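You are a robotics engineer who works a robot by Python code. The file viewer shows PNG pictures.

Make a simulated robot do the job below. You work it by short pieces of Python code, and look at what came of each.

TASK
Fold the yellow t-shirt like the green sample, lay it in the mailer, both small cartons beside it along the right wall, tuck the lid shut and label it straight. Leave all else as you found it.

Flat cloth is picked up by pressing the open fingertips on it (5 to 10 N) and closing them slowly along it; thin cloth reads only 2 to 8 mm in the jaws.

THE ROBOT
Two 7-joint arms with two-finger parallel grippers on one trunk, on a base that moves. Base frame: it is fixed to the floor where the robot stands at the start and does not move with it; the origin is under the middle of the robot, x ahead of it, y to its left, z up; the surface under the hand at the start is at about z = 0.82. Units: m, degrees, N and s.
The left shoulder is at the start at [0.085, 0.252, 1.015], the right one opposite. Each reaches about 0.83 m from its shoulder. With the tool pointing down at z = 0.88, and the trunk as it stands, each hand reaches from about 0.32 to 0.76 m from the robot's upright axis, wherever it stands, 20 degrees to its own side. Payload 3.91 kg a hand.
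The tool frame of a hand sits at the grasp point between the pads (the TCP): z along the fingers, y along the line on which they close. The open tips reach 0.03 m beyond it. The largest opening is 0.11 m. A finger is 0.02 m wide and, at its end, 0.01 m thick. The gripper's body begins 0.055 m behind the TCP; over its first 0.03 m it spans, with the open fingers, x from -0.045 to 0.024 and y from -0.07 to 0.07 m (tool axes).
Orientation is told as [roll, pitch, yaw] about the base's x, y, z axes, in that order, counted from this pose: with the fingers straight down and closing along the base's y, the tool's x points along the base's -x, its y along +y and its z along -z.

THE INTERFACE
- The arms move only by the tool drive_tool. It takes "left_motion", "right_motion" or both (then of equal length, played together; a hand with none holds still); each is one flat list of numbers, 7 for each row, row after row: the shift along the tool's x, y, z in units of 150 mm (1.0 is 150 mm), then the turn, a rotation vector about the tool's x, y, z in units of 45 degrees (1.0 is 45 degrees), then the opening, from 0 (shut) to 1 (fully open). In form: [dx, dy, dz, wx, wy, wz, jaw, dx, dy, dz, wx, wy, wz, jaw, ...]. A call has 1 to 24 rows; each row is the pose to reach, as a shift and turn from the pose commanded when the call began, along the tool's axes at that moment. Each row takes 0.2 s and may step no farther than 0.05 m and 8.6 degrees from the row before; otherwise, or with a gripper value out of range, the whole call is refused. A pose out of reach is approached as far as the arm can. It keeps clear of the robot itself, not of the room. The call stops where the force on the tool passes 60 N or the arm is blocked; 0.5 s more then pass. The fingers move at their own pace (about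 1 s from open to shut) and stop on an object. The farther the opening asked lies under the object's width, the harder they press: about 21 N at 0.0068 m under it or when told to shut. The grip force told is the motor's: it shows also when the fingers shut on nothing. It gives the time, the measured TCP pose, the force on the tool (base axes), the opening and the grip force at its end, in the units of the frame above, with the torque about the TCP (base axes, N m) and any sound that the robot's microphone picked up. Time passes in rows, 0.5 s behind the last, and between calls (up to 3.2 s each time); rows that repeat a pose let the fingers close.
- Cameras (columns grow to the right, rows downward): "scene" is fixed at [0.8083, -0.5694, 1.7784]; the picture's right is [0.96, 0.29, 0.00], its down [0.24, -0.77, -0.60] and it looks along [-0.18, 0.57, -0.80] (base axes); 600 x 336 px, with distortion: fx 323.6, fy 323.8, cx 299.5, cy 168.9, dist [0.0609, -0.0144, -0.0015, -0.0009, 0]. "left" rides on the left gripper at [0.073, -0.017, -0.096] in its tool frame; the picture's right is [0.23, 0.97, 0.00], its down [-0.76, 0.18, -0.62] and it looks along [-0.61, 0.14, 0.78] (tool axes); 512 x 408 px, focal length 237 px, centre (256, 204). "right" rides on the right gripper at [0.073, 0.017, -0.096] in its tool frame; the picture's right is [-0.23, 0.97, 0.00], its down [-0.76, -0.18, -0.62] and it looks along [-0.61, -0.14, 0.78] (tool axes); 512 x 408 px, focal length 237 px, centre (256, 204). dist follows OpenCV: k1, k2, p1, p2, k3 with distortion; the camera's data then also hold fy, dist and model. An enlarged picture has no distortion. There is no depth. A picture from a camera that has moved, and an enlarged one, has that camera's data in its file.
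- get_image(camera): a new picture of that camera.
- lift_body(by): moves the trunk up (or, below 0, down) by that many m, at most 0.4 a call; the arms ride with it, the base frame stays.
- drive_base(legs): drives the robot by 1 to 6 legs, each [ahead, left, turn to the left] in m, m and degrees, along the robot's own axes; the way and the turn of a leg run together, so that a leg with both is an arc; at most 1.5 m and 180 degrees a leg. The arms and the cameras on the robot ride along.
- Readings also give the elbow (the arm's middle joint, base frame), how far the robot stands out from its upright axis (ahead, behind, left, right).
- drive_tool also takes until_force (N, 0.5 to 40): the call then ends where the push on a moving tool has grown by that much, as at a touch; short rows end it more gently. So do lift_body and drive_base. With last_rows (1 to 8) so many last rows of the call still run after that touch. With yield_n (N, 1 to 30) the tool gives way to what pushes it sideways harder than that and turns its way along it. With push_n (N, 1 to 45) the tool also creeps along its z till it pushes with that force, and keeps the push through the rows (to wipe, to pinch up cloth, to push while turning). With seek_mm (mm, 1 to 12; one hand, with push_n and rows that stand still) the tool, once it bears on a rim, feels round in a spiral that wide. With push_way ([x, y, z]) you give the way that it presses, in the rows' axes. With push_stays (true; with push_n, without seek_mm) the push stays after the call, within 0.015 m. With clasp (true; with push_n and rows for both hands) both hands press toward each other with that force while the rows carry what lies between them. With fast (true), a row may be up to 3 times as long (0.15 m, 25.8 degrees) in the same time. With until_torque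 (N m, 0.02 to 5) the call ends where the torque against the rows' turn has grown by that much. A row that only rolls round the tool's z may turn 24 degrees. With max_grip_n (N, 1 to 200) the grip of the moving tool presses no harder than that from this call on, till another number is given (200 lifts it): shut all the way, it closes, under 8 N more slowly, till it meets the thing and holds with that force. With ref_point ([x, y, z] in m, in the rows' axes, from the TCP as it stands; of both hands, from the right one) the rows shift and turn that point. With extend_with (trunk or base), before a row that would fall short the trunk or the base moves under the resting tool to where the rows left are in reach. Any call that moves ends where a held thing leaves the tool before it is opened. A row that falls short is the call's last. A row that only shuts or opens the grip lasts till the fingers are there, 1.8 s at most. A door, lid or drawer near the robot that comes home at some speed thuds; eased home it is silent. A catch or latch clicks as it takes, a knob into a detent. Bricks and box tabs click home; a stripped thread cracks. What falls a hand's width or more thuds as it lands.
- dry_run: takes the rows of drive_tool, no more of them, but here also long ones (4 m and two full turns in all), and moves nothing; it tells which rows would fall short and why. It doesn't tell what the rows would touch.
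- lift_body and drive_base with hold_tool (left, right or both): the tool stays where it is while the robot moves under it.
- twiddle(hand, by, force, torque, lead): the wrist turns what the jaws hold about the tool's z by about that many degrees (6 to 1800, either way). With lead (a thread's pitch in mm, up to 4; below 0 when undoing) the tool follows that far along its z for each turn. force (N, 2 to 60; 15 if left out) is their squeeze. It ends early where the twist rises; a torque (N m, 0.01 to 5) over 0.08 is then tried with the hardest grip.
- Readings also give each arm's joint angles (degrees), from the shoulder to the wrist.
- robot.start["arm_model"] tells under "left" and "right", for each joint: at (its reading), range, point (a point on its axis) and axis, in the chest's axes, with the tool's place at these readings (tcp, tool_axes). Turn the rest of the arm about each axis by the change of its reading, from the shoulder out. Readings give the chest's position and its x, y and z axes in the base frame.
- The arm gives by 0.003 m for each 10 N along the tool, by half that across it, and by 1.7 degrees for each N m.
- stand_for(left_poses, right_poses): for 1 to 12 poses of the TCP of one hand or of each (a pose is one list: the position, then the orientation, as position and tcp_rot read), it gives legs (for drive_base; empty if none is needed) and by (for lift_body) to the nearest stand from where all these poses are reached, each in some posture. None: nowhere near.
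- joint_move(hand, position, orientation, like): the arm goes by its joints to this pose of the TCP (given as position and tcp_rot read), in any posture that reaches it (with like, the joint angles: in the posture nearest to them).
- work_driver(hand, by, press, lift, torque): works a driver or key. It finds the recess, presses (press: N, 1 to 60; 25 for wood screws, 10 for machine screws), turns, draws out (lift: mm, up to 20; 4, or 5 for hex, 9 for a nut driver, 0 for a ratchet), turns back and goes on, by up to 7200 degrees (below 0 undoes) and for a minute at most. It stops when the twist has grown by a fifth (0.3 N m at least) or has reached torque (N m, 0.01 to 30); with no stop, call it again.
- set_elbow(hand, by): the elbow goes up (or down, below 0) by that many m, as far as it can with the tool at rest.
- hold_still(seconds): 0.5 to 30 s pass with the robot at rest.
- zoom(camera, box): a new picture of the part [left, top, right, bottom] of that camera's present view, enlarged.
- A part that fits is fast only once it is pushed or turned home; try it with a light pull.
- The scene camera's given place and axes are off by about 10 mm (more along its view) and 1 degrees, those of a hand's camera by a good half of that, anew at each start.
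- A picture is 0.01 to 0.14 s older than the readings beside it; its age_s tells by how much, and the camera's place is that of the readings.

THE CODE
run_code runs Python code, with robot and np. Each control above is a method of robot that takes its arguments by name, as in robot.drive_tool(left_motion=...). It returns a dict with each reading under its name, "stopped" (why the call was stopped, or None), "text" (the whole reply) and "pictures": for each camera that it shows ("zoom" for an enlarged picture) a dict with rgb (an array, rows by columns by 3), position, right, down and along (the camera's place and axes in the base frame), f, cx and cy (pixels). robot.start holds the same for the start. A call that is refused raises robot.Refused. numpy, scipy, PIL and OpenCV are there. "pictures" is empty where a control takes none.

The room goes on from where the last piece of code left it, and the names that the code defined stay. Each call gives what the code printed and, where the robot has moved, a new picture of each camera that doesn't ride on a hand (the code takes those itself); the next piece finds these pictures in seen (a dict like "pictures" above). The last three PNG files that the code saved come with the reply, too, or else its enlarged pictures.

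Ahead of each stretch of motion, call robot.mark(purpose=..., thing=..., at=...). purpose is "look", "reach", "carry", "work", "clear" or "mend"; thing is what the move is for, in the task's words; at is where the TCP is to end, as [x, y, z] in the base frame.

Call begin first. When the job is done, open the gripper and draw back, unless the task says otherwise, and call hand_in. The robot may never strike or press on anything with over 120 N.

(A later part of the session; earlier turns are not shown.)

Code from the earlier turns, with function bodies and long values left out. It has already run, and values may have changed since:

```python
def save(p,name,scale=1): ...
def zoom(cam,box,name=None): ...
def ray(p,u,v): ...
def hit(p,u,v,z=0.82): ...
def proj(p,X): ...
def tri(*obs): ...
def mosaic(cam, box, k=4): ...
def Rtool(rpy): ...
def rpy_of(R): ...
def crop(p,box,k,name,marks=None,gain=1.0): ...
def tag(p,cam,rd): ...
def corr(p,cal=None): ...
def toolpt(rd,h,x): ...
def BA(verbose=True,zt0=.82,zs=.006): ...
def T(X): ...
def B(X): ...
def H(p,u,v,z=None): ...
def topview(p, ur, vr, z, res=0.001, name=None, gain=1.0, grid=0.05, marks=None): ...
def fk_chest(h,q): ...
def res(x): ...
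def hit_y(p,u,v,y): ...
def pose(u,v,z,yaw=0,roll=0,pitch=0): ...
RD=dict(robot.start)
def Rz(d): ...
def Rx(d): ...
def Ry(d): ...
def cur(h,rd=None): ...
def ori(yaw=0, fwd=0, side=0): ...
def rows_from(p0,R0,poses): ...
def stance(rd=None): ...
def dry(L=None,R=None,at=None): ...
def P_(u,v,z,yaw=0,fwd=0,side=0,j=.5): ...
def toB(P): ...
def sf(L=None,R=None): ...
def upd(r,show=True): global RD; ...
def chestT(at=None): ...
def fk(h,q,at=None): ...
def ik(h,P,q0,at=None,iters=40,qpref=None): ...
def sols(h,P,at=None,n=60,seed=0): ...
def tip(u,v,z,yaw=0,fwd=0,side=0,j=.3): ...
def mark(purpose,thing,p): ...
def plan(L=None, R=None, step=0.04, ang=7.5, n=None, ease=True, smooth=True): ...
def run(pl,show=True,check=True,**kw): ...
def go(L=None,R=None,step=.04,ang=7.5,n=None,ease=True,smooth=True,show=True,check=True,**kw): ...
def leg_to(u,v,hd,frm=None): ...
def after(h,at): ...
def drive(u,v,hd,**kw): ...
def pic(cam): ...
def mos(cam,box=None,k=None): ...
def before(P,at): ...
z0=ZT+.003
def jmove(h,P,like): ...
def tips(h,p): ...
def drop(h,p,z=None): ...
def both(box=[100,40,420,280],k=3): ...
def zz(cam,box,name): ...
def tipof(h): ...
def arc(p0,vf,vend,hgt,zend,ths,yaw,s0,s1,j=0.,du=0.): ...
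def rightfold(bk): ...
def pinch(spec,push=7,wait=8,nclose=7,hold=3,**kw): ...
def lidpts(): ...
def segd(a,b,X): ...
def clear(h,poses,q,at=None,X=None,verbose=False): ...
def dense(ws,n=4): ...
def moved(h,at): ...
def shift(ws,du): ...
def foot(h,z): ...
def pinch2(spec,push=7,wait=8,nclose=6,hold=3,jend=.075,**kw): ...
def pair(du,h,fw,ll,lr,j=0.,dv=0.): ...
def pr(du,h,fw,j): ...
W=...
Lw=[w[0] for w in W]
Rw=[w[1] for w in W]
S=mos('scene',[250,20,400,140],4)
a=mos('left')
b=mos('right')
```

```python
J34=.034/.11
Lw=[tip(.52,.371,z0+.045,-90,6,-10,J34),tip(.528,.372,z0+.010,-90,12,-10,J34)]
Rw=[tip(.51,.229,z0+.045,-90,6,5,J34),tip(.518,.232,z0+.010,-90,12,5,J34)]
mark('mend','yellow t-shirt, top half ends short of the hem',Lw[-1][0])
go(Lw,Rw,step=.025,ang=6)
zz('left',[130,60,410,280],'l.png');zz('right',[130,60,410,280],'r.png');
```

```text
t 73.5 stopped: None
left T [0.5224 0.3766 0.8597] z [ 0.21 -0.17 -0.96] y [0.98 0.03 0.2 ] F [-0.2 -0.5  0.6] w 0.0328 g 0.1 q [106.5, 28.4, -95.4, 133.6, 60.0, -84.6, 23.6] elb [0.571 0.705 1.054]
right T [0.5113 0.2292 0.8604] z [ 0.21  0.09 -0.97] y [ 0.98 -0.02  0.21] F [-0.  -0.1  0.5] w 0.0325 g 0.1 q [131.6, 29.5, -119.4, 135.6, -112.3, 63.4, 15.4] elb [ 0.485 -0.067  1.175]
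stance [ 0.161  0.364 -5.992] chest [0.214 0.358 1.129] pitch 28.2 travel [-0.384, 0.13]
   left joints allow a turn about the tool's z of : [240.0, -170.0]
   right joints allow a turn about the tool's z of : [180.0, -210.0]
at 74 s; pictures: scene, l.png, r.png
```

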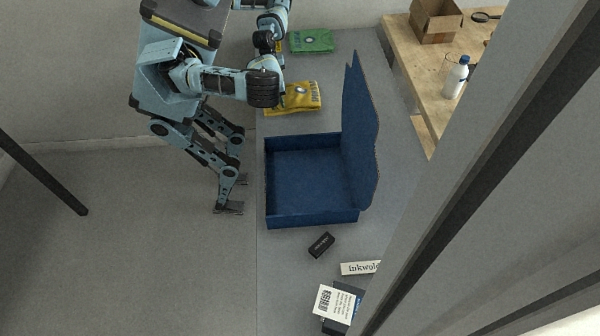

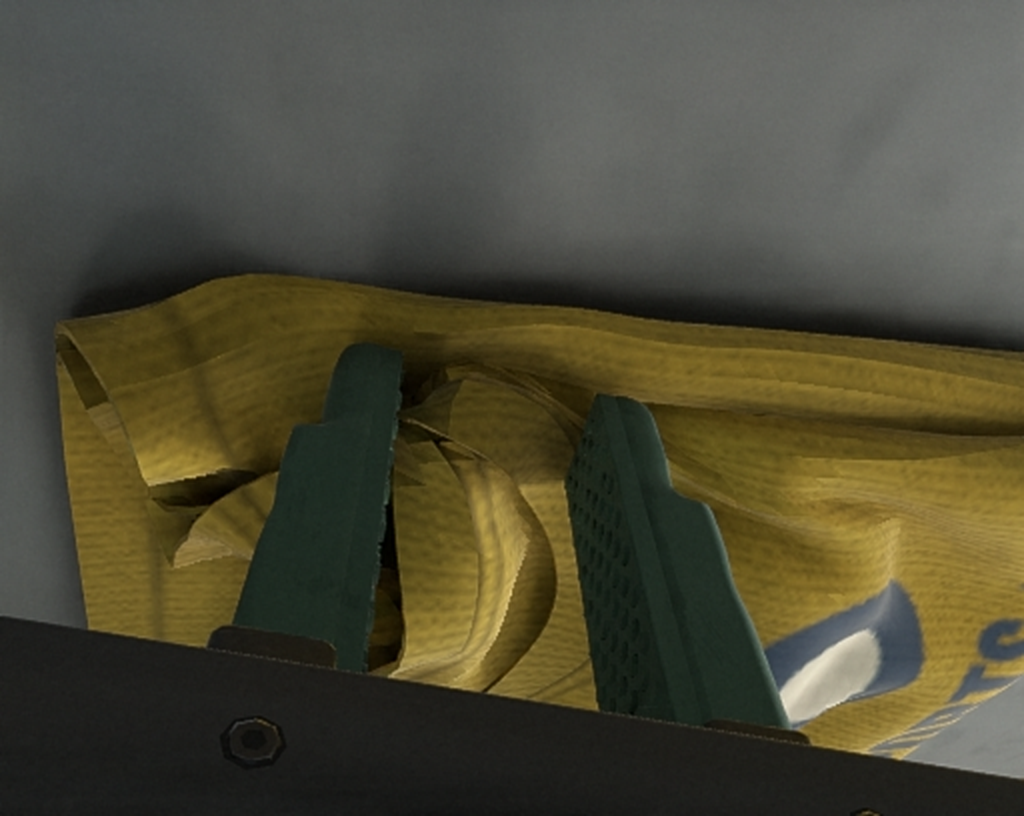

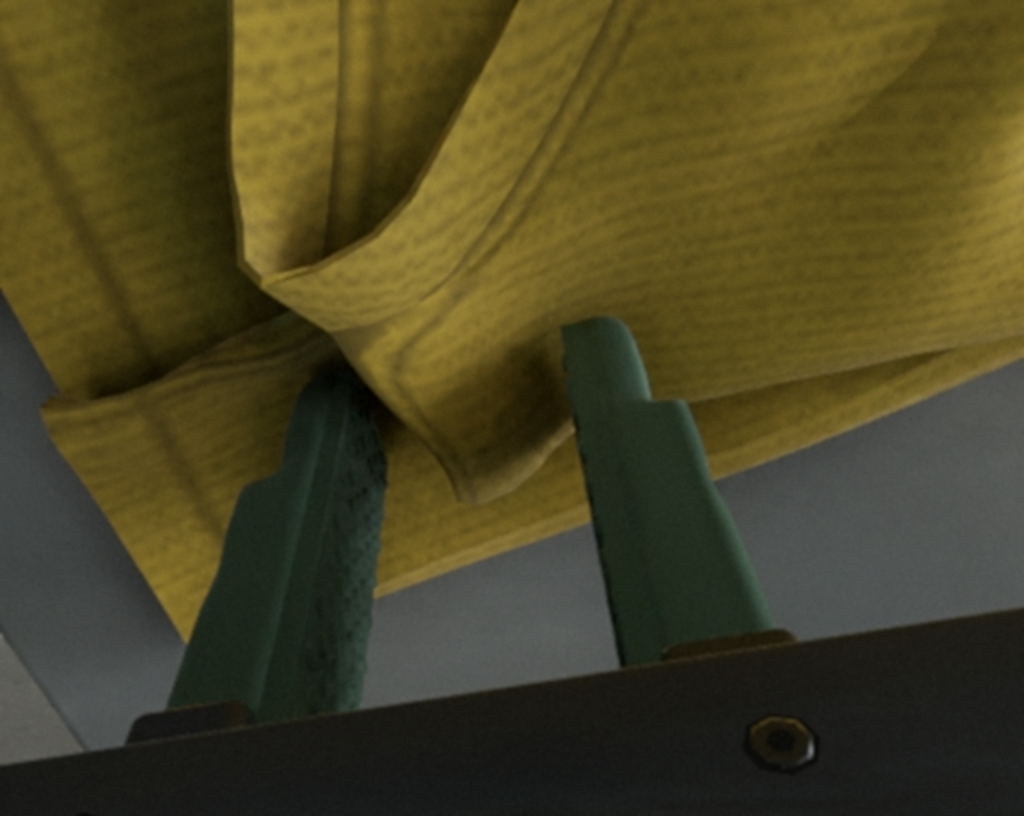

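```python
pl={}
for h in('left','right'):
    p,R=cur(h);s=R[:,1]*.012
    pl[h]=[(p+s*f,R,j) for f,j in[(.25,.25),(.5,.19),(.75,.13),(1,.0),(1,0),(1,0)]]
mark('mend','yellow t-shirt, take the shoulders',pl['left'][-1][0])
run(pl,show=False);print(RD['left_width'],RD['right_width'],RD['left_grasp_force'],RD['right_grasp_force'])
l0=tipof('left');r0=tipof('right');print(l0,r0)
W=[pair(.012,.03,10,-10,5),pair(.045,.07,5,-10,5)]
Lw=[w[0] for w in W];Rw=[w[1] for w in W]
mark('mend','yellow t-shirt, draw the top half level with the hem',Lw[-1][0])
go(Lw,Rw,step=.025,ang=6)
S=mos('scene',[250,20,400,140],4);save(S,'s.png',1.6)
save(pic('left'),'l.png',2);save(pic('right'),'r.png',2)
```

```text
0.0072 0.0052 8.2 3.7
[0.54   0.3727 0.8333] [0.5296 0.2315 0.8346]
t 76.4 stopped: None
left T [0.5837 0.3774 0.9202] z [ 0.08 -0.17 -0.98] y [1.   0.01 0.08] F [ 0.1 -0.2 -0.5] w 0.007 g 8.0 q [113.2, 31.0, -87.2, 121.3, 80.7, -82.9, 6.9] elb [0.572 0.719 1.096]
right T [0.5718 0.2292 0.9208] z [ 0.09  0.09 -0.99] y [ 1.   -0.    0.09] F [ 0.1 -0.1  0.1] w 0.0046 g 2.7 q [137.6, 30.2, -113.4, 121.2, -86.6, 64.4, -8.3] elb [ 0.475 -0.069  1.209]
stance [ 0.161  0.364 -5.992] chest [0.214 0.358 1.13 ] pitch 28.2 travel [-0.384, 0.13]
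   left joints allow a turn about the tool's z of : [180.0, -170.0]
   right joints allow a turn about the tool's z of : [180.0, -160.0]
at 76 s; pictures: scene, s.png, l.png, r.png
```

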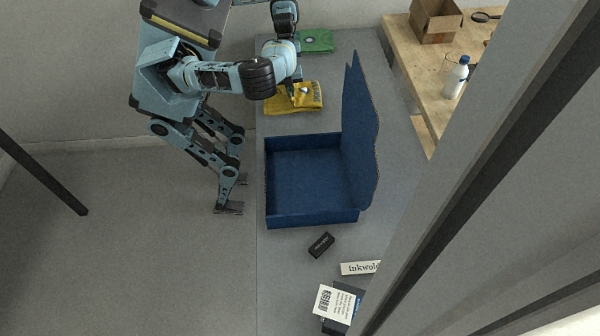

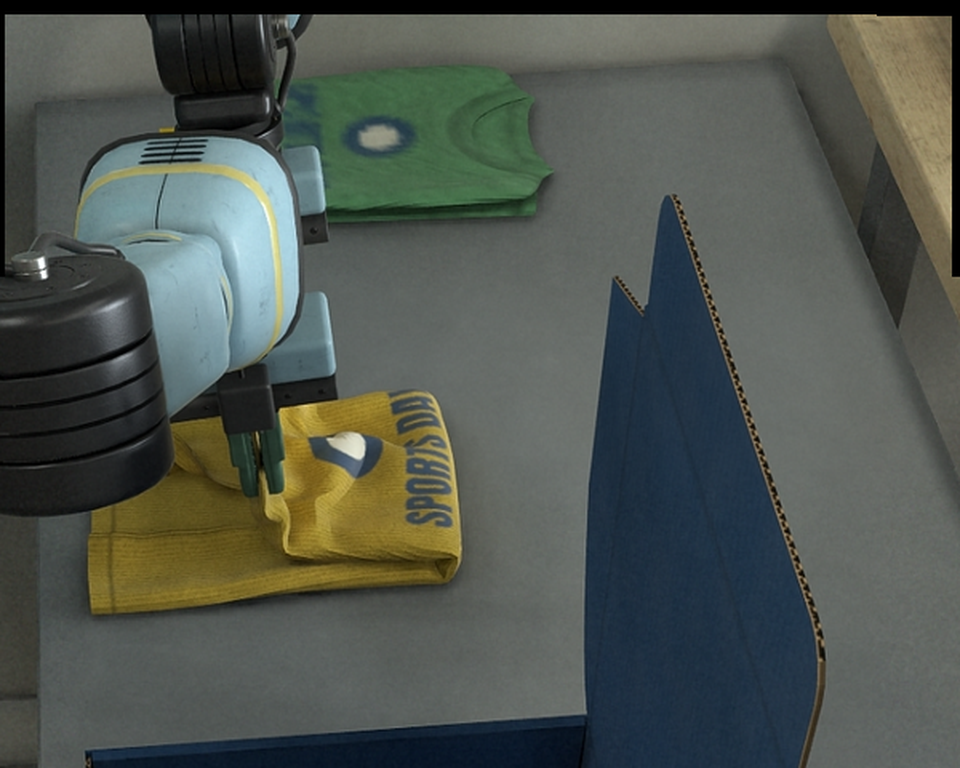

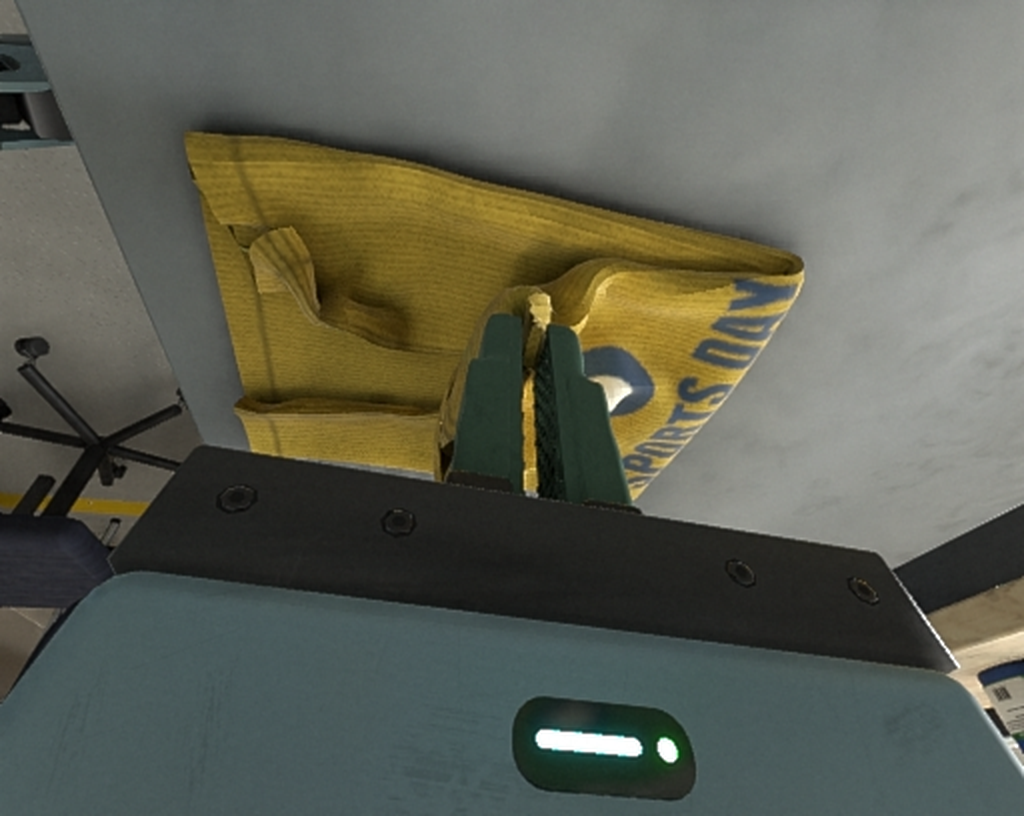

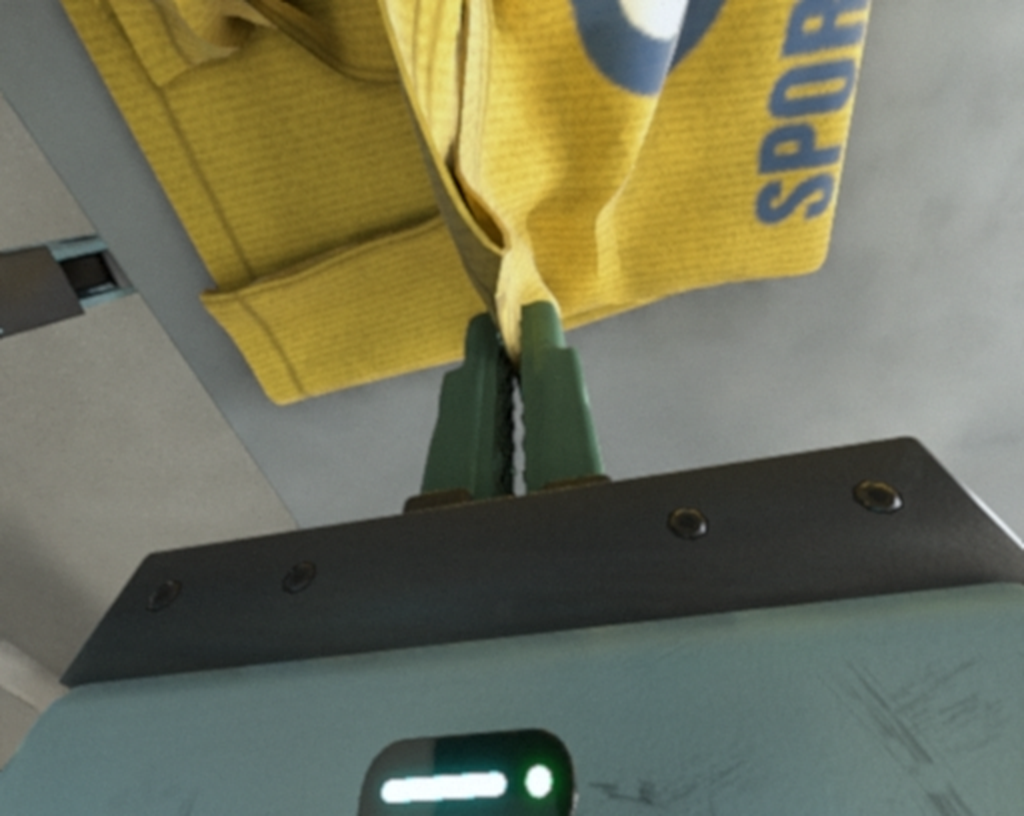

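```python
def pr2(uL,uR,hL,hR,fw,j=0.,dv=0.,ll=-10,lr=5): return tip(uL,l0[1]+dv,z0+hL,-90,fw,ll,j),tip(uR,r0[1]+dv,z0+hR,-90,fw,lr,j)
W=[pr2(.635,.63,.135,.135,4),pr2(.665,.665,.19,.185,6)]
Lw=[w[0] for w in W];Rw=[w[1] for w in W]
print(clear('left',dense([cur('left')+(0,)]+Lw),RD['left_joint angles'])[1],clear('right',dense([cur('right')+(0,)]+Rw),RD['right_joint angles'])[1])
mark('mend','yellow t-shirt, draw the top half level with the hem',Lw[-1][0])
go(Lw,Rw,step=.028,ang=6)
S=mos('scene',[250,20,400,140],4);topview(S,(.42,.80),(.12,.6),z0+.004,.0005,'s.png',1.3,.02)
save(pic('left'),'l.png',2);save(pic('right'),'r.png',2)
```

```text
{'lid': np.float64(0.284), 'elbow_v': np.float64(0.719), 'elbow_z': np.float64(1.096), 'err': np.float64(0.0), 'margin': 23} {'lid': np.float64(0.118), 'elbow_v': np.float64(-0.046), 'elbow_z': np.float64(1.209), 'err': np.float64(0.0), 'margin': 23}
t 78.3 stopped: None
left T [0.6611 0.3776 1.0411] z [ 0.1  -0.17 -0.98] y [0.99 0.01 0.1 ] F [ 0.3 -0.1 -0.3] w 0.007 g 8.0 q [124.3, 28.2, -79.0, 103.6, 93.9, -91.6, -7.4] elb [0.576 0.704 1.158]
right T [0.6618 0.2287 1.0359] z [ 0.11  0.08 -0.99] y [ 0.99 -0.01  0.11] F [ 0.1 -0.   0. ] w 0.0046 g 2.7 q [142.9, 26.2, -104.1, 98.8, -71.9, 77.4, -26.6] elb [ 0.476 -0.046  1.244]
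stance [ 0.161  0.364 -5.992] chest [0.214 0.357 1.13 ] pitch 28.2 travel [-0.384, 0.13]
   left joints allow a turn about the tool's z of : [160.0, -180.0]
   right joints allow a turn about the tool's z of : [220.0, -140.0]
at 81 s; pictures: scene, s.png, l.png, r.png
```

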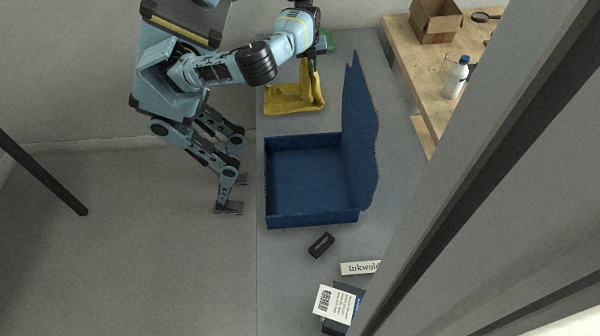

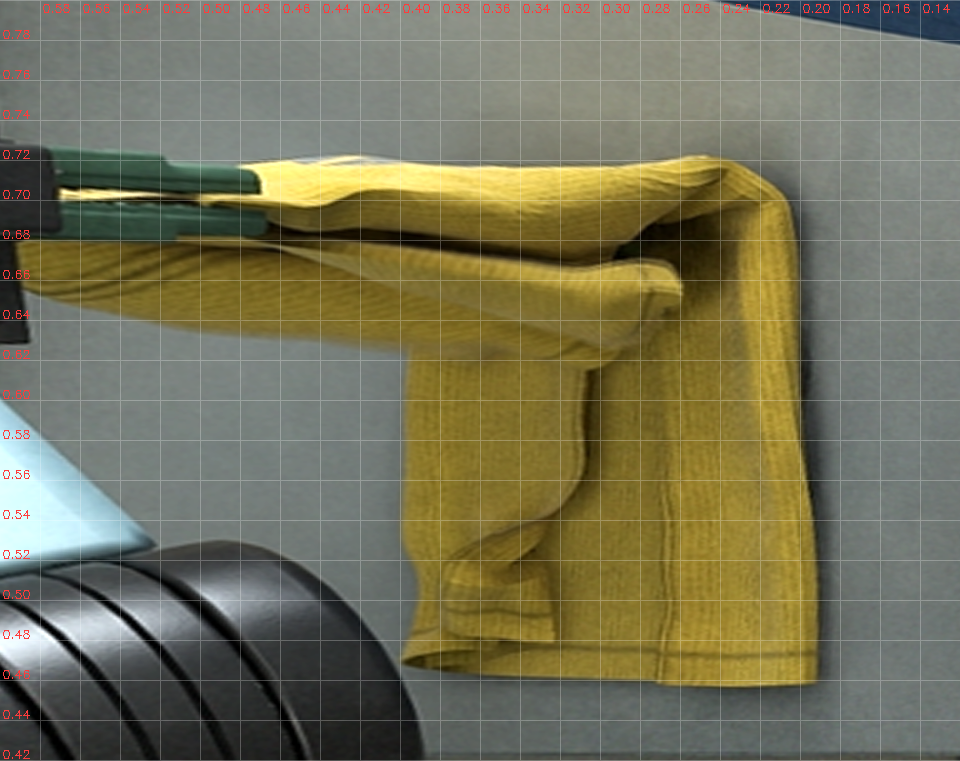

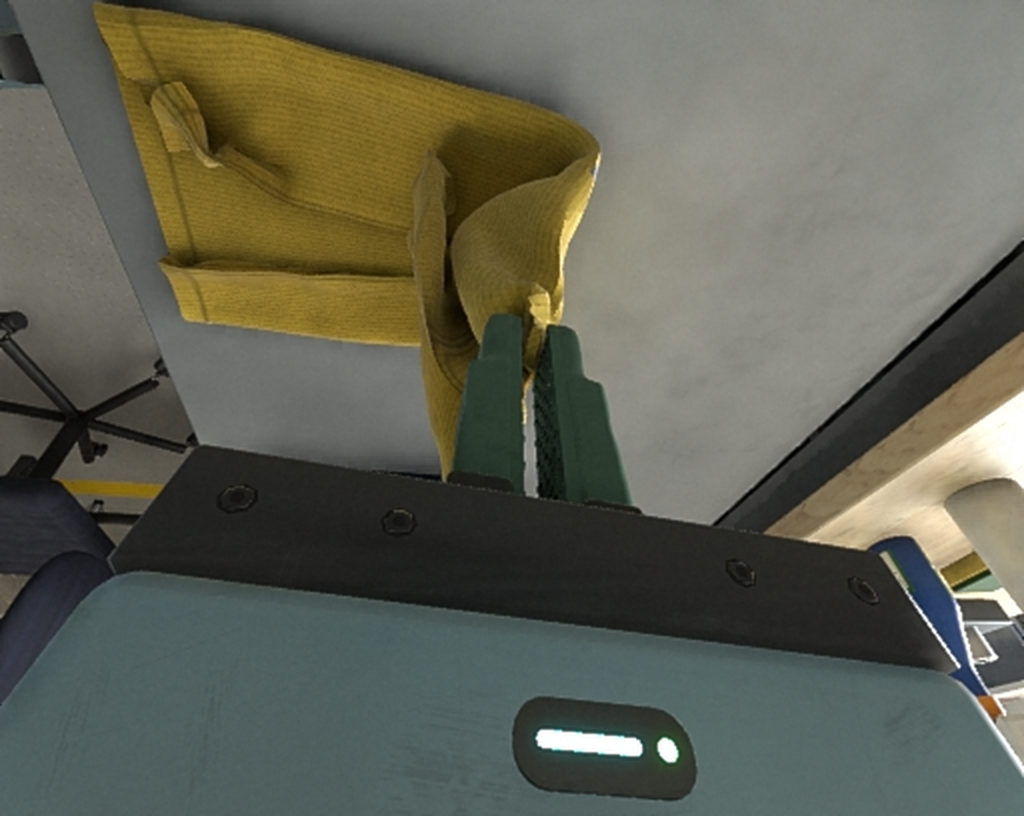

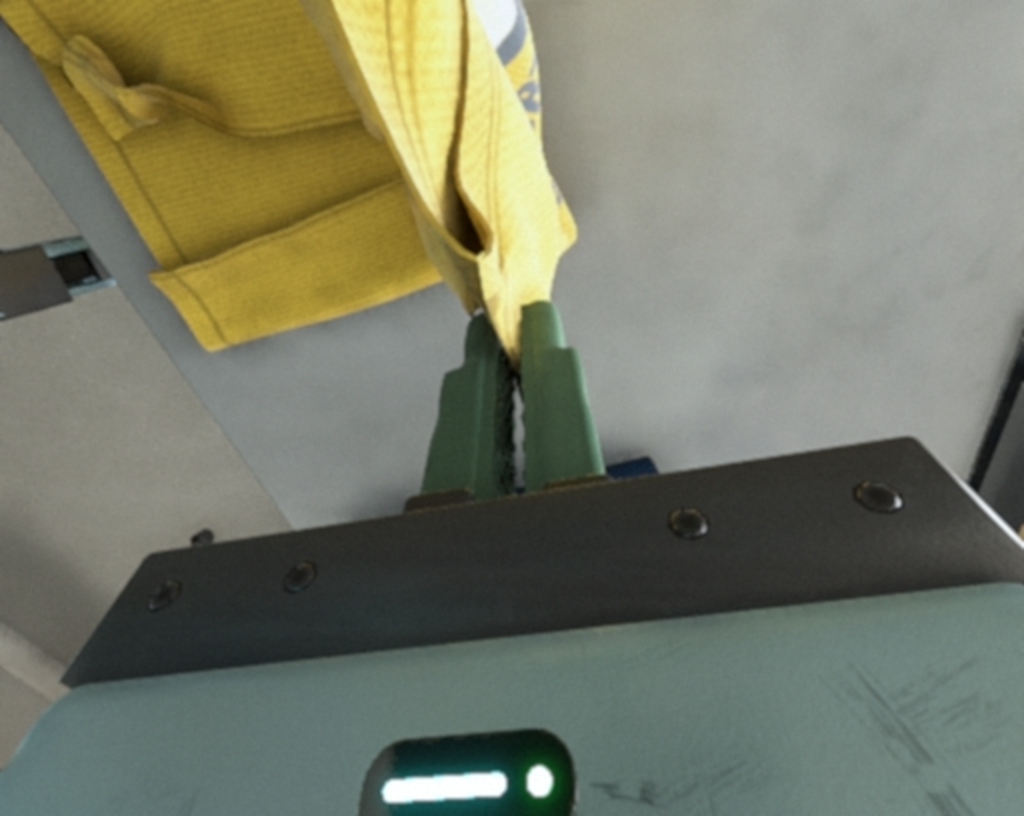

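```python
W=[pr2(.625,.625,.175,.172,6),pr2(.575,.574,.125,.123,8,0,-.002),pr2(.525,.522,.068,.066,10,0,-.003),pr2(.495,.49,.028,.024,12,0,-.004)]
Lw=[w[0] for w in W];Rw=[w[1] for w in W]
mark('mend','yellow t-shirt, draw the top half level with the hem',Lw[-1][0])
go(Lw,Rw,step=.025,ang=6)
S=mos('scene',[250,20,400,140],4);topview(S,(.42,.80),(.12,.5),z0+.015,.0004,'s.png',1.3,.02)
save(pic('left'),'l.png',2);save(pic('right'),'r.png',2)
```

```text
t 84.5 stopped: None
left T [0.4887 0.373  0.8776] z [ 0.21 -0.17 -0.96] y [0.98 0.04 0.2 ] F [ 0.8 -0.4 -0.1] w 0.007 g 8.1 q [110.0, 24.8, -96.4, 138.6, 62.2, -86.9, 32.5] elb [0.58  0.684 1.072]
right T [0.4851 0.2259 0.8744] z [ 0.21  0.09 -0.97] y [ 0.98 -0.02  0.21] F [ 0.  -0.2  0.5] w 0.0049 g 3.5 q [134.0, 30.0, -119.4, 141.4, -112.4, 64.6, 19.9] elb [ 0.481 -0.07   1.188]
stance [ 0.161  0.364 -5.992] chest [0.214 0.358 1.129] pitch 28.2 travel [-0.384, 0.13]
   left joints allow a turn about the tool's z of : [240.0, -160.0]
   right joints allow a turn about the tool's z of : [160.0, -210.0]
at 85 s; pictures: scene, s.png, l.png, r.png
```

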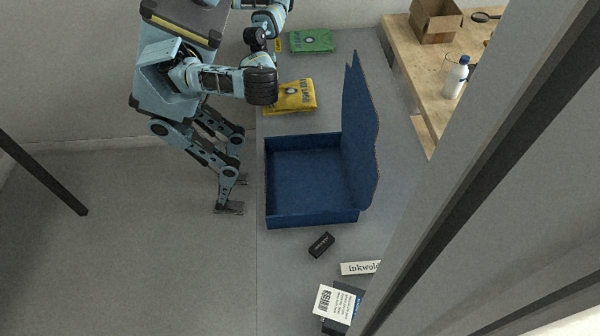

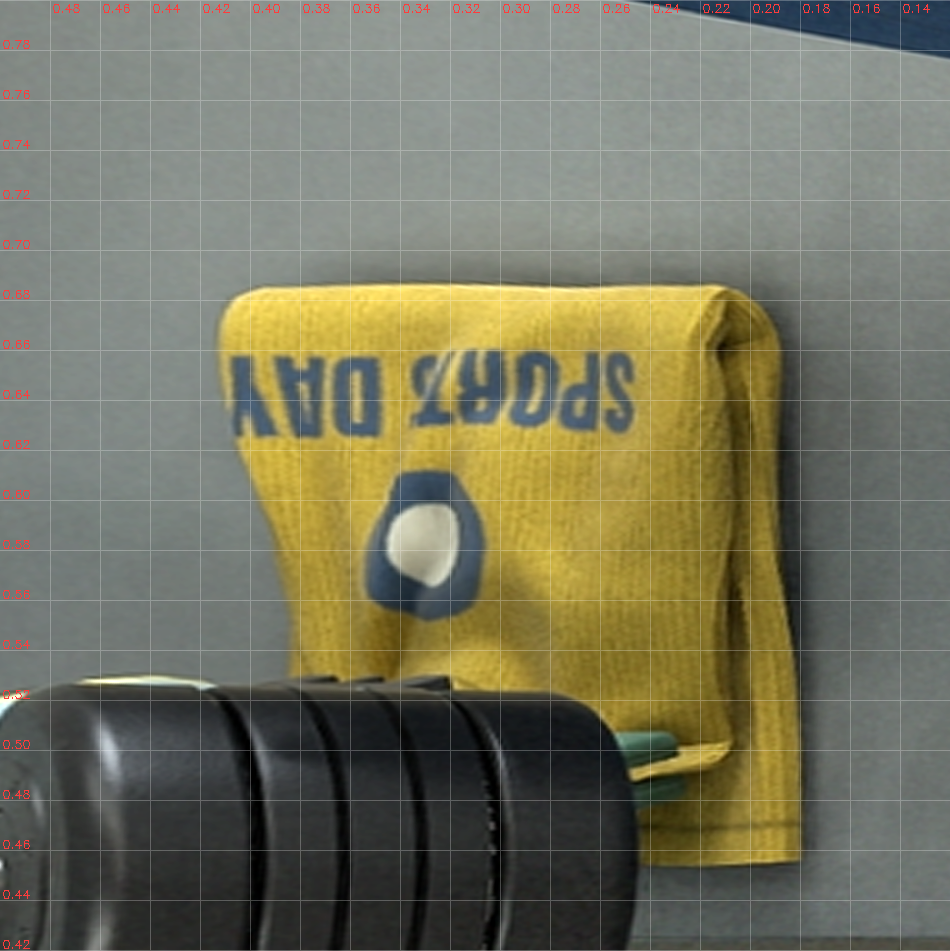

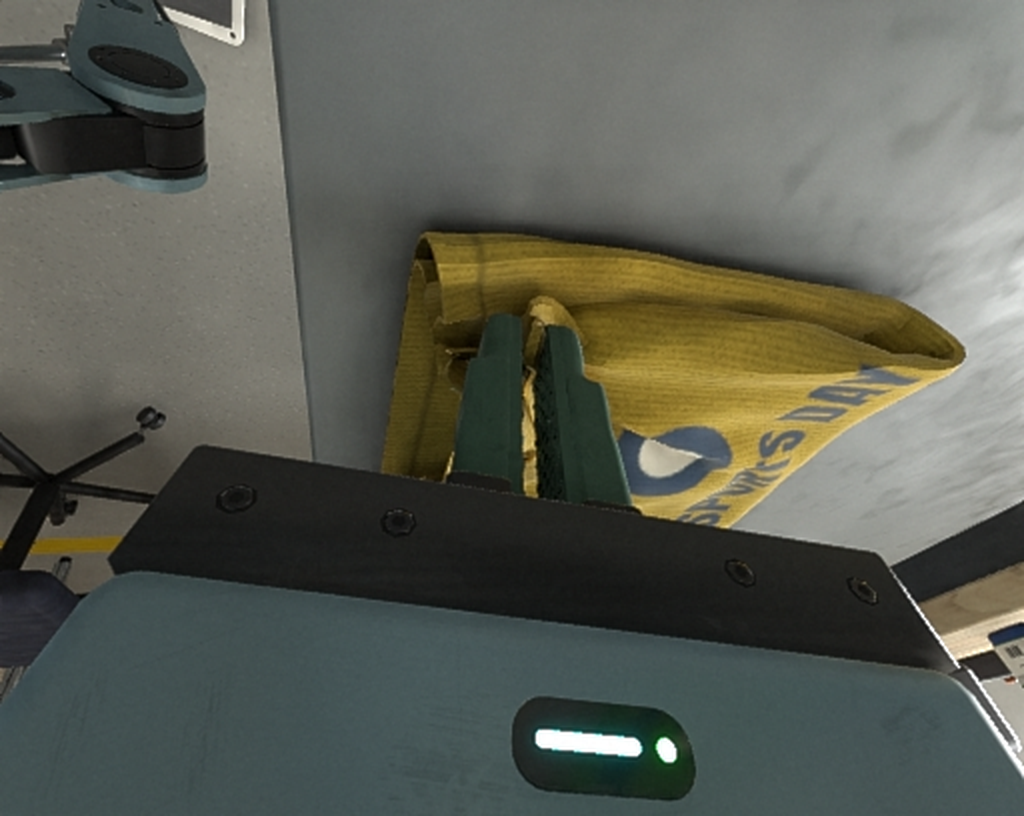

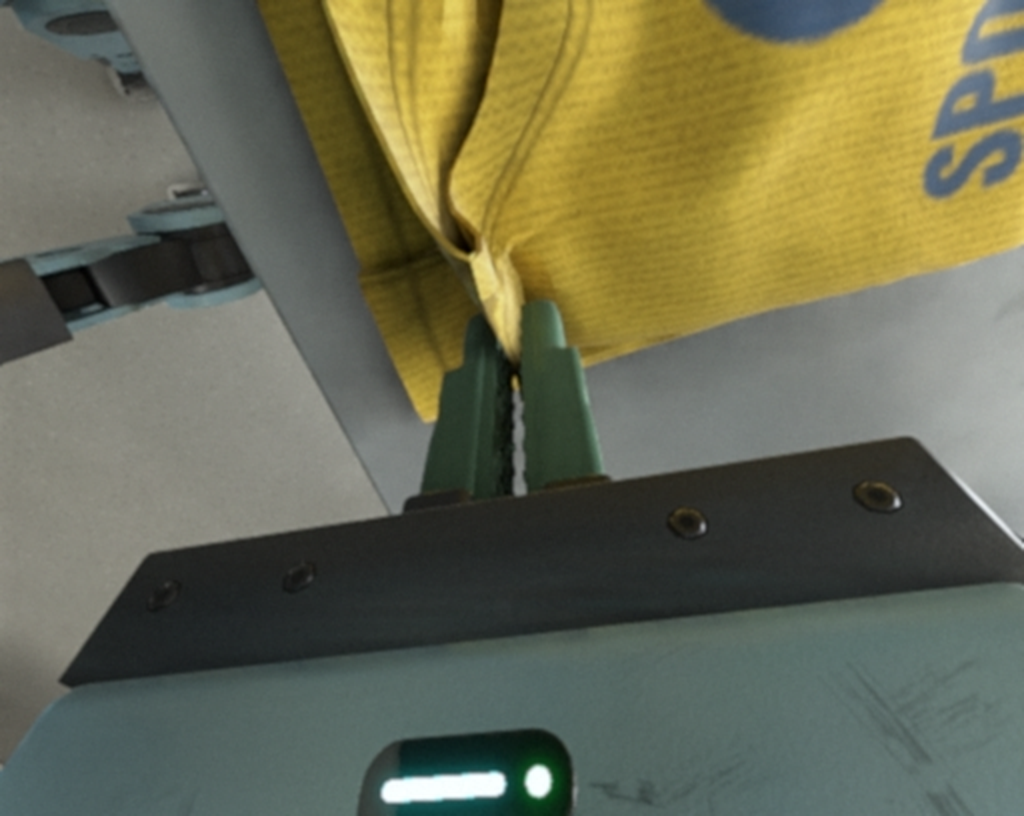

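```python
W=[pr2(.491,.486,.023,.019,11,.1,-.004),pr2(.489,.484,.023,.019,10,.18,-.004),pr2(.475,.47,.022,.018,5,.19,-.004),pr2(.458,.453,.023,.02,-1,.19,-.004),pr2(.462,.458,.055,.052,-3,.25,-.004),pr2(.54,.54,.085,.085,-2,.36,-.005),pr2(.645,.645,.07,.07,0,.42,-.005)]
Lw=[w[0] for w in W];Rw=[w[1] for w in W]
mark('clear','yellow t-shirt',Lw[4][0])
go(Lw[:5],Rw[:5],step=.012,ang=5,show=False)
mark('reach','yellow t-shirt, folded edge',Lw[-1][0])
go(Lw[5:],Rw[5:],step=.04,ang=6)
S=mos('scene',[250,20,400,140],4);topview(S,(.42,.74),(.15,.45),z0+.015,.0003,'s.png',1.3,.02)
a=mos('left');b=mos('right')
topview(a,(.42,.74),(.15,.45),z0+.015,.0003,'l.png',1.1,.02);
topview(b,(.42,.74),(.15,.45),z0+.015,.0003,'r.png',1.1,.02);
```

```text
t 88.1 stopped: None
left T [0.6457 0.3732 0.9202] z [-0.01 -0.17 -0.99] y [ 1.   -0.   -0.01] F [ 0.   0.1 -0.3] w 0.0455 g 0.1 q [113.6, 28.7, -86.3, 105.2, 88.0, -82.9, -7.6] elb [0.577 0.706 1.096]
right T [0.6453 0.2239 0.9212] z [-0.01  0.09 -1.  ] y [ 1.    0.   -0.01] F [0.  0.  0.3] w 0.0452 g 0.0 q [134.0, 26.1, -111.6, 101.1, -75.8, 68.8, -26.5] elb [ 0.492 -0.048  1.193]
stance [ 0.161  0.364 -5.992] chest [0.214 0.358 1.128] pitch 28.3 travel [-0.384, 0.13]
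   left joints allow a turn about the tool's z of : [160.0, -180.0]
   right joints allow a turn about the tool's z of : [220.0, -140.0]
at 88 s; pictures: scene, s.png, l.png, r.png
```

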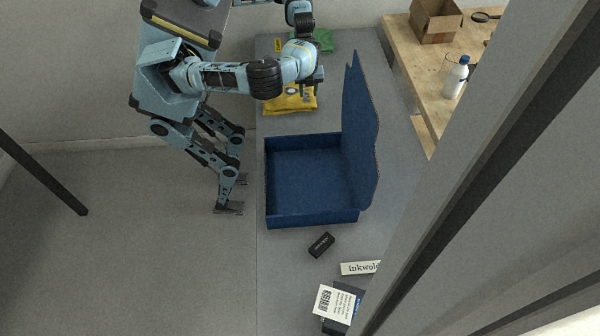

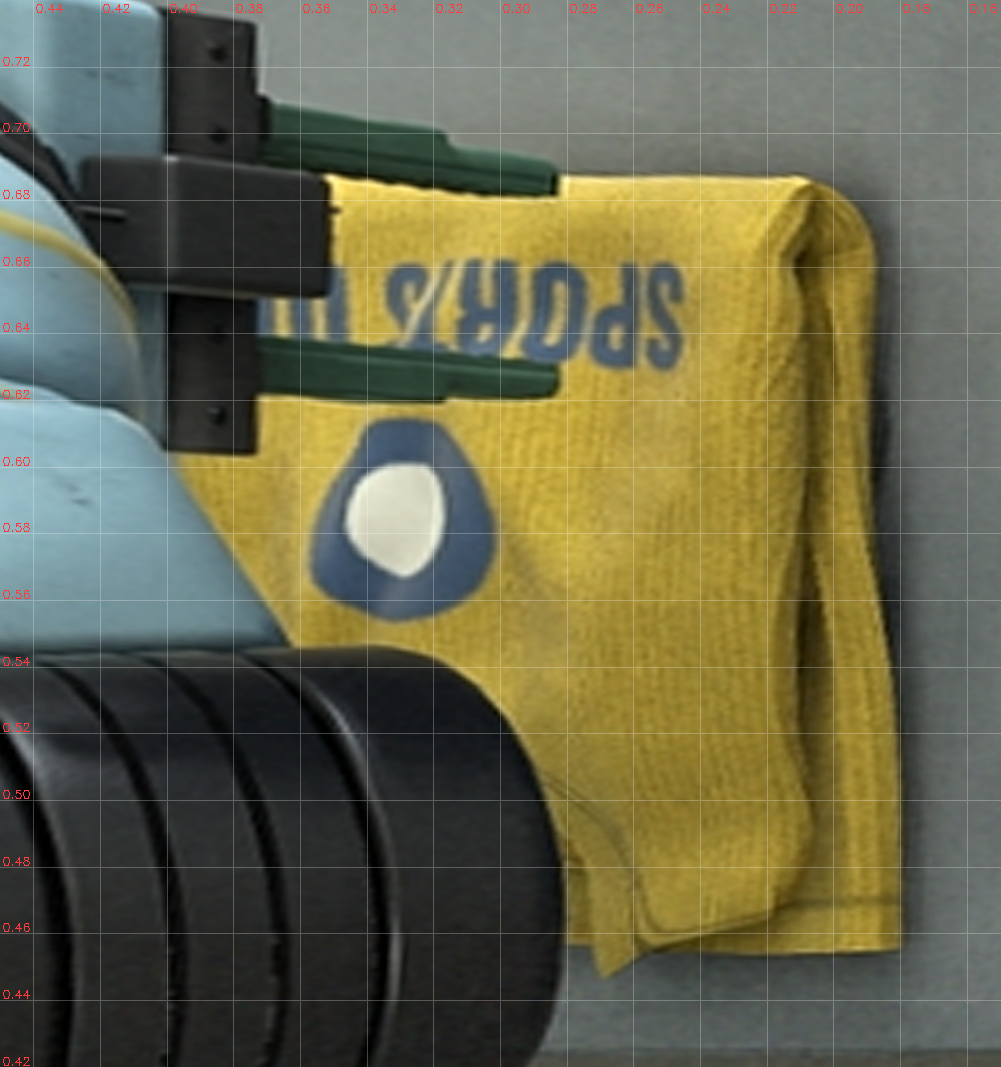

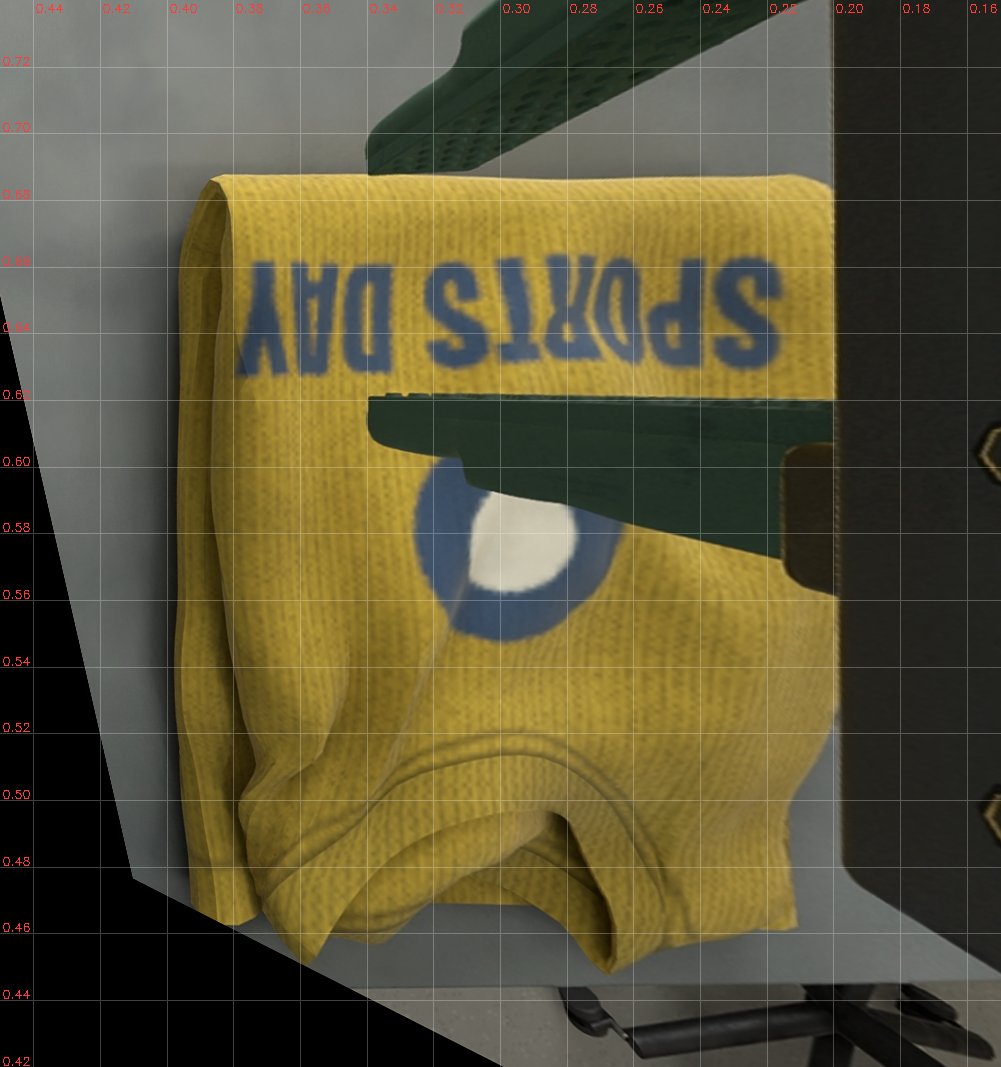

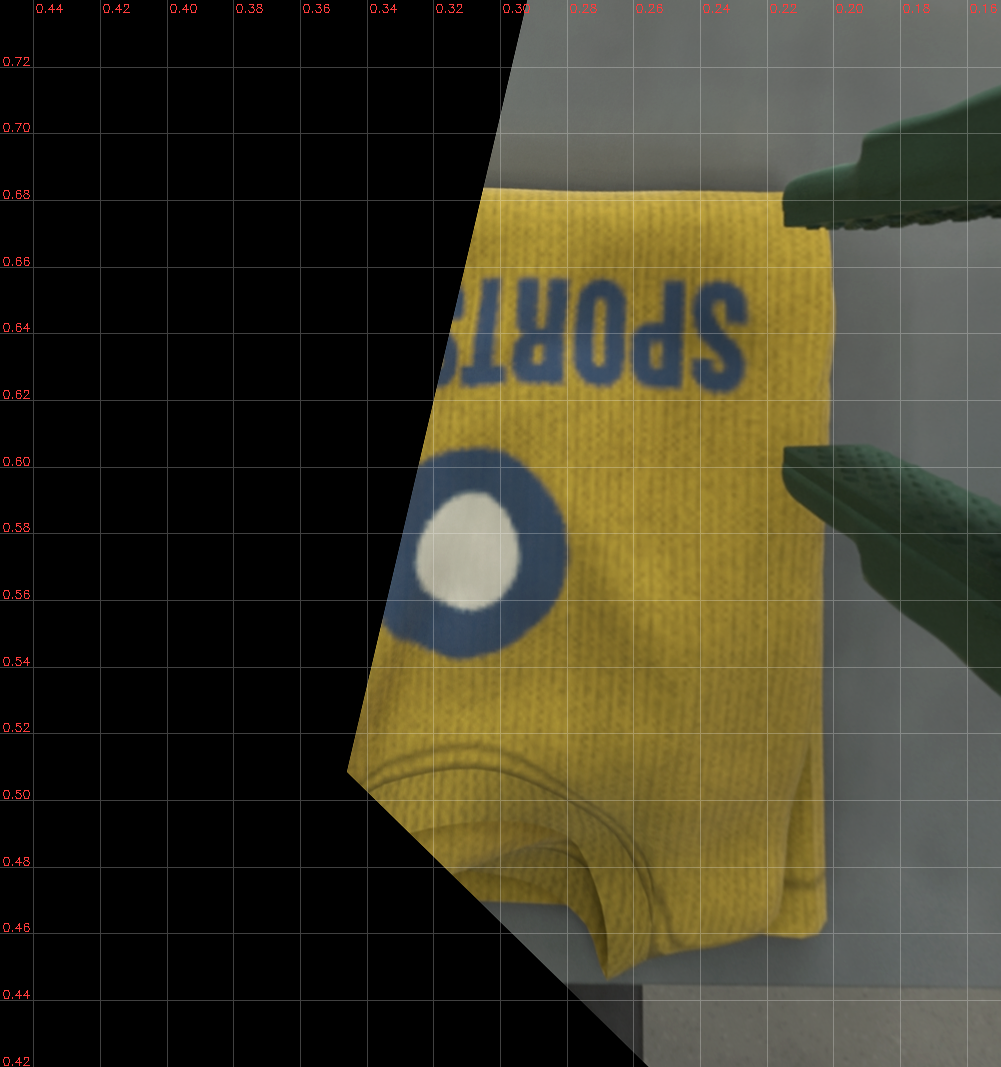

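```python
topview(a,(-1.0,.6),(-2.5,.3),0.05,.003,'a.png',1.3,.25)
VL,VR=.363,.229
def pr3(u,h,fw,j=0.,dv=0.,ll=-10,lr=5): return tip(u,VL+dv,z0+h,-90,fw,ll,j),tip(u,VR+dv,z0+h,-90,fw,lr,j)
for uu,fw in[(.6,0),(.6,10),(.63,15),(.57,0)]:
    W=[pr3(.675,.008,0),pr3(.63,.15,fw/2),pr3(uu,.325,fw)]
    print(uu,fw,dry([w[0] for w in W],[w[1] for w in W])['text'][:300])
DV=-.435
for at in[(.06,-.12,0),(.04,-.10,-4),(.02,-.12,0),(.08,-.12,0)]:
    u,v,hd=stance();D=Rz(at[2]-hd)
    top=[(D@(P[0]-[u,v,0])+[at[0],at[1],0],D@P[1],0) for P in pr3(.6,.325,0)]
    W=[top,pr3(.50,.225,0,0,DV),pr3(.56,.16,6,0,DV),pr3(.64,.08,16,0,DV),pr3(.705,.018,24,0,DV)]
    print(at,top[0][0],top[1][0],dry([w[0] for w in W],[w[1] for w in W],at)['text'][:300])
    for i,h in enumerate(('left','right')): print('    ',clear(h,dense([moved(h,at)]+[w[i] for w in W])[4:],RD[h+'_joint angles'],at)[1])
```

```text
0.6 0 every row is in reach
0.6 10 every row is in reach
0.63 15 every row is in reach
0.57 0 every row is in reach
(0.06, -0.12, 0) [ 0.4958 -0.0703  1.1758] [ 0.5107 -0.2113  1.1761] every row is in reach
     {'lid': np.float64(0.025), 'elbow_v': np.float64(0.256), 'elbow_z': np.float64(1.068), 'err': np.float64(0.0), 'margin': 12}
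     {'lid': np.float64(0.025), 'elbow_v': np.float64(-0.454), 'elbow_z': np.float64(1.163), 'err': np.float64(0.0), 'margin': 13}
(0.04, -0.1, -4) [ 0.4783 -0.0808  1.1758] [ 0.4832 -0.2225  1.1761] every row is in reach
     {'lid': np.float64(0.025), 'elbow_v': np.float64(0.256), 'elbow_z': np.float64(1.069), 'err': np.float64(0.0), 'margin': 12}
     {'lid': np.float64(0.025), 'elbow_v': np.float64(-0.432), 'elbow_z': np.float64(1.149), 'err': np.float64(0.0), 'margin': 13}
(0.02, -0.12, 0) [ 0.4558 -0.0703  1.1758] [ 0.4707 -0.2113  1.1761] every row is in reach
     {'lid': np.float64(0.025), 'elbow_v': np.float64(0.244), 'elbow_z': np.float64(1.068), 'err': np.float64(0.0), 'margin': 12}
     {'lid': np.float64(0.025), 'elbow_v': np.float64(-0.434), 'elbow_z': np.float64(1.148), 'err': np.float64(0.0), 'margin': 13}
(0.08, -0.12, 0) [ 0.5158 -0.0703  1.1758] [ 0.5307 -0.2113  1.1761] every row is in reach
     {'lid': np.float64(0.025), 'elbow_v': np.float64(0.26), 'elbow_z': np.float64(1.068), 'err': np.float64(0.0), 'margin': 12}
     {'lid': np.float64(0.025), 'elbow_v': np.float64(-0.462), 'elbow_z': np.float64(1.169), 'err': np.float64(0.0), 'margin': 13}
at 88 s; pictures: scene, a.png
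```

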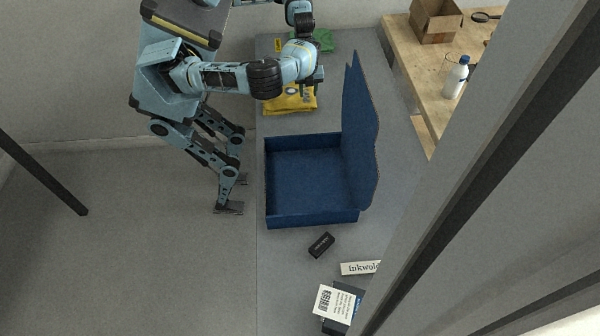

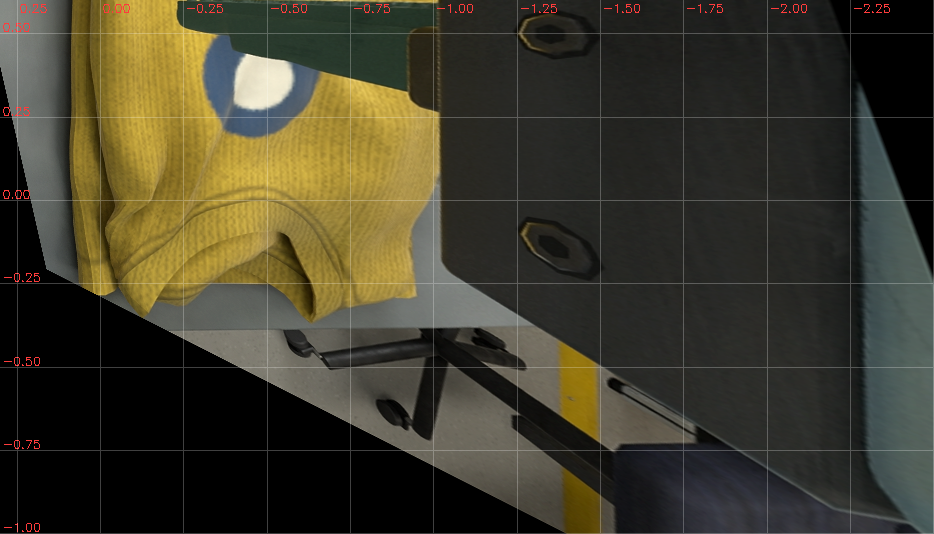

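```python
J45=.045/.11
W=[pr3(.672,.045,0,J45),pr3(.673,.007,0,J45)]
mark('reach','yellow t-shirt, folded edge',W[-1][0][0])
go([w[0] for w in W],[w[1] for w in W],step=.025,show=False)
print(RD['left_contact_force'],RD['right_contact_force'])
pl={}
for h in('left','right'):
    p,R=cur(h);s=np.array([-.008,0,0])
    pl[h]=[(p+s*f,R,j) for f,j in[(.2,.34),(.4,.27),(.6,.2),(.9,0),(1,0),(1,0),(1,0)]]
mark('work','yellow t-shirt, grip the folded edge',pl['left'][-1][0])
run(pl)
zz('left',[130,60,410,280],'l.png');zz('right',[130,60,410,280],'r.png');
```

```text
[0.0, -0.3, 2.4] [0.0, -0.1, 1.9]
t 90.8 stopped: None
left T [0.6654 0.3682 0.859 ] z [ 0.   -0.18 -0.98] y [1. 0. 0.] F [ 0.9 -0.7  2.3] w 0.0081 g 12.3 q [108.1, 27.1, -89.7, 99.3, 82.3, -76.9, -11.6] elb [0.576 0.698 1.065]
right T [0.6656 0.2261 0.8582] z [ 0.01  0.08 -1.  ] y [ 1.   -0.01  0.01] F [0.3 0.6 1.4] w 0.0067 g 11.3 q [126.8, 22.8, -114.1, 94.7, -81.2, 64.5, -27.8] elb [ 0.507 -0.032  1.155]
stance [ 0.161  0.364 -5.992] chest [0.214 0.358 1.129] pitch 28.2 travel [-0.384, 0.13]
   left_mean force : [1.0, -0.17, 2.31]
   right_mean force : [0.11, 0.7, 1.54]
   left joints allow a turn about the tool's z of : [160.0, -180.0]
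   right joints allow a turn about the tool's z of : [210.0, -140.0]
at 91 s; pictures: scene, l.png, r.png
```

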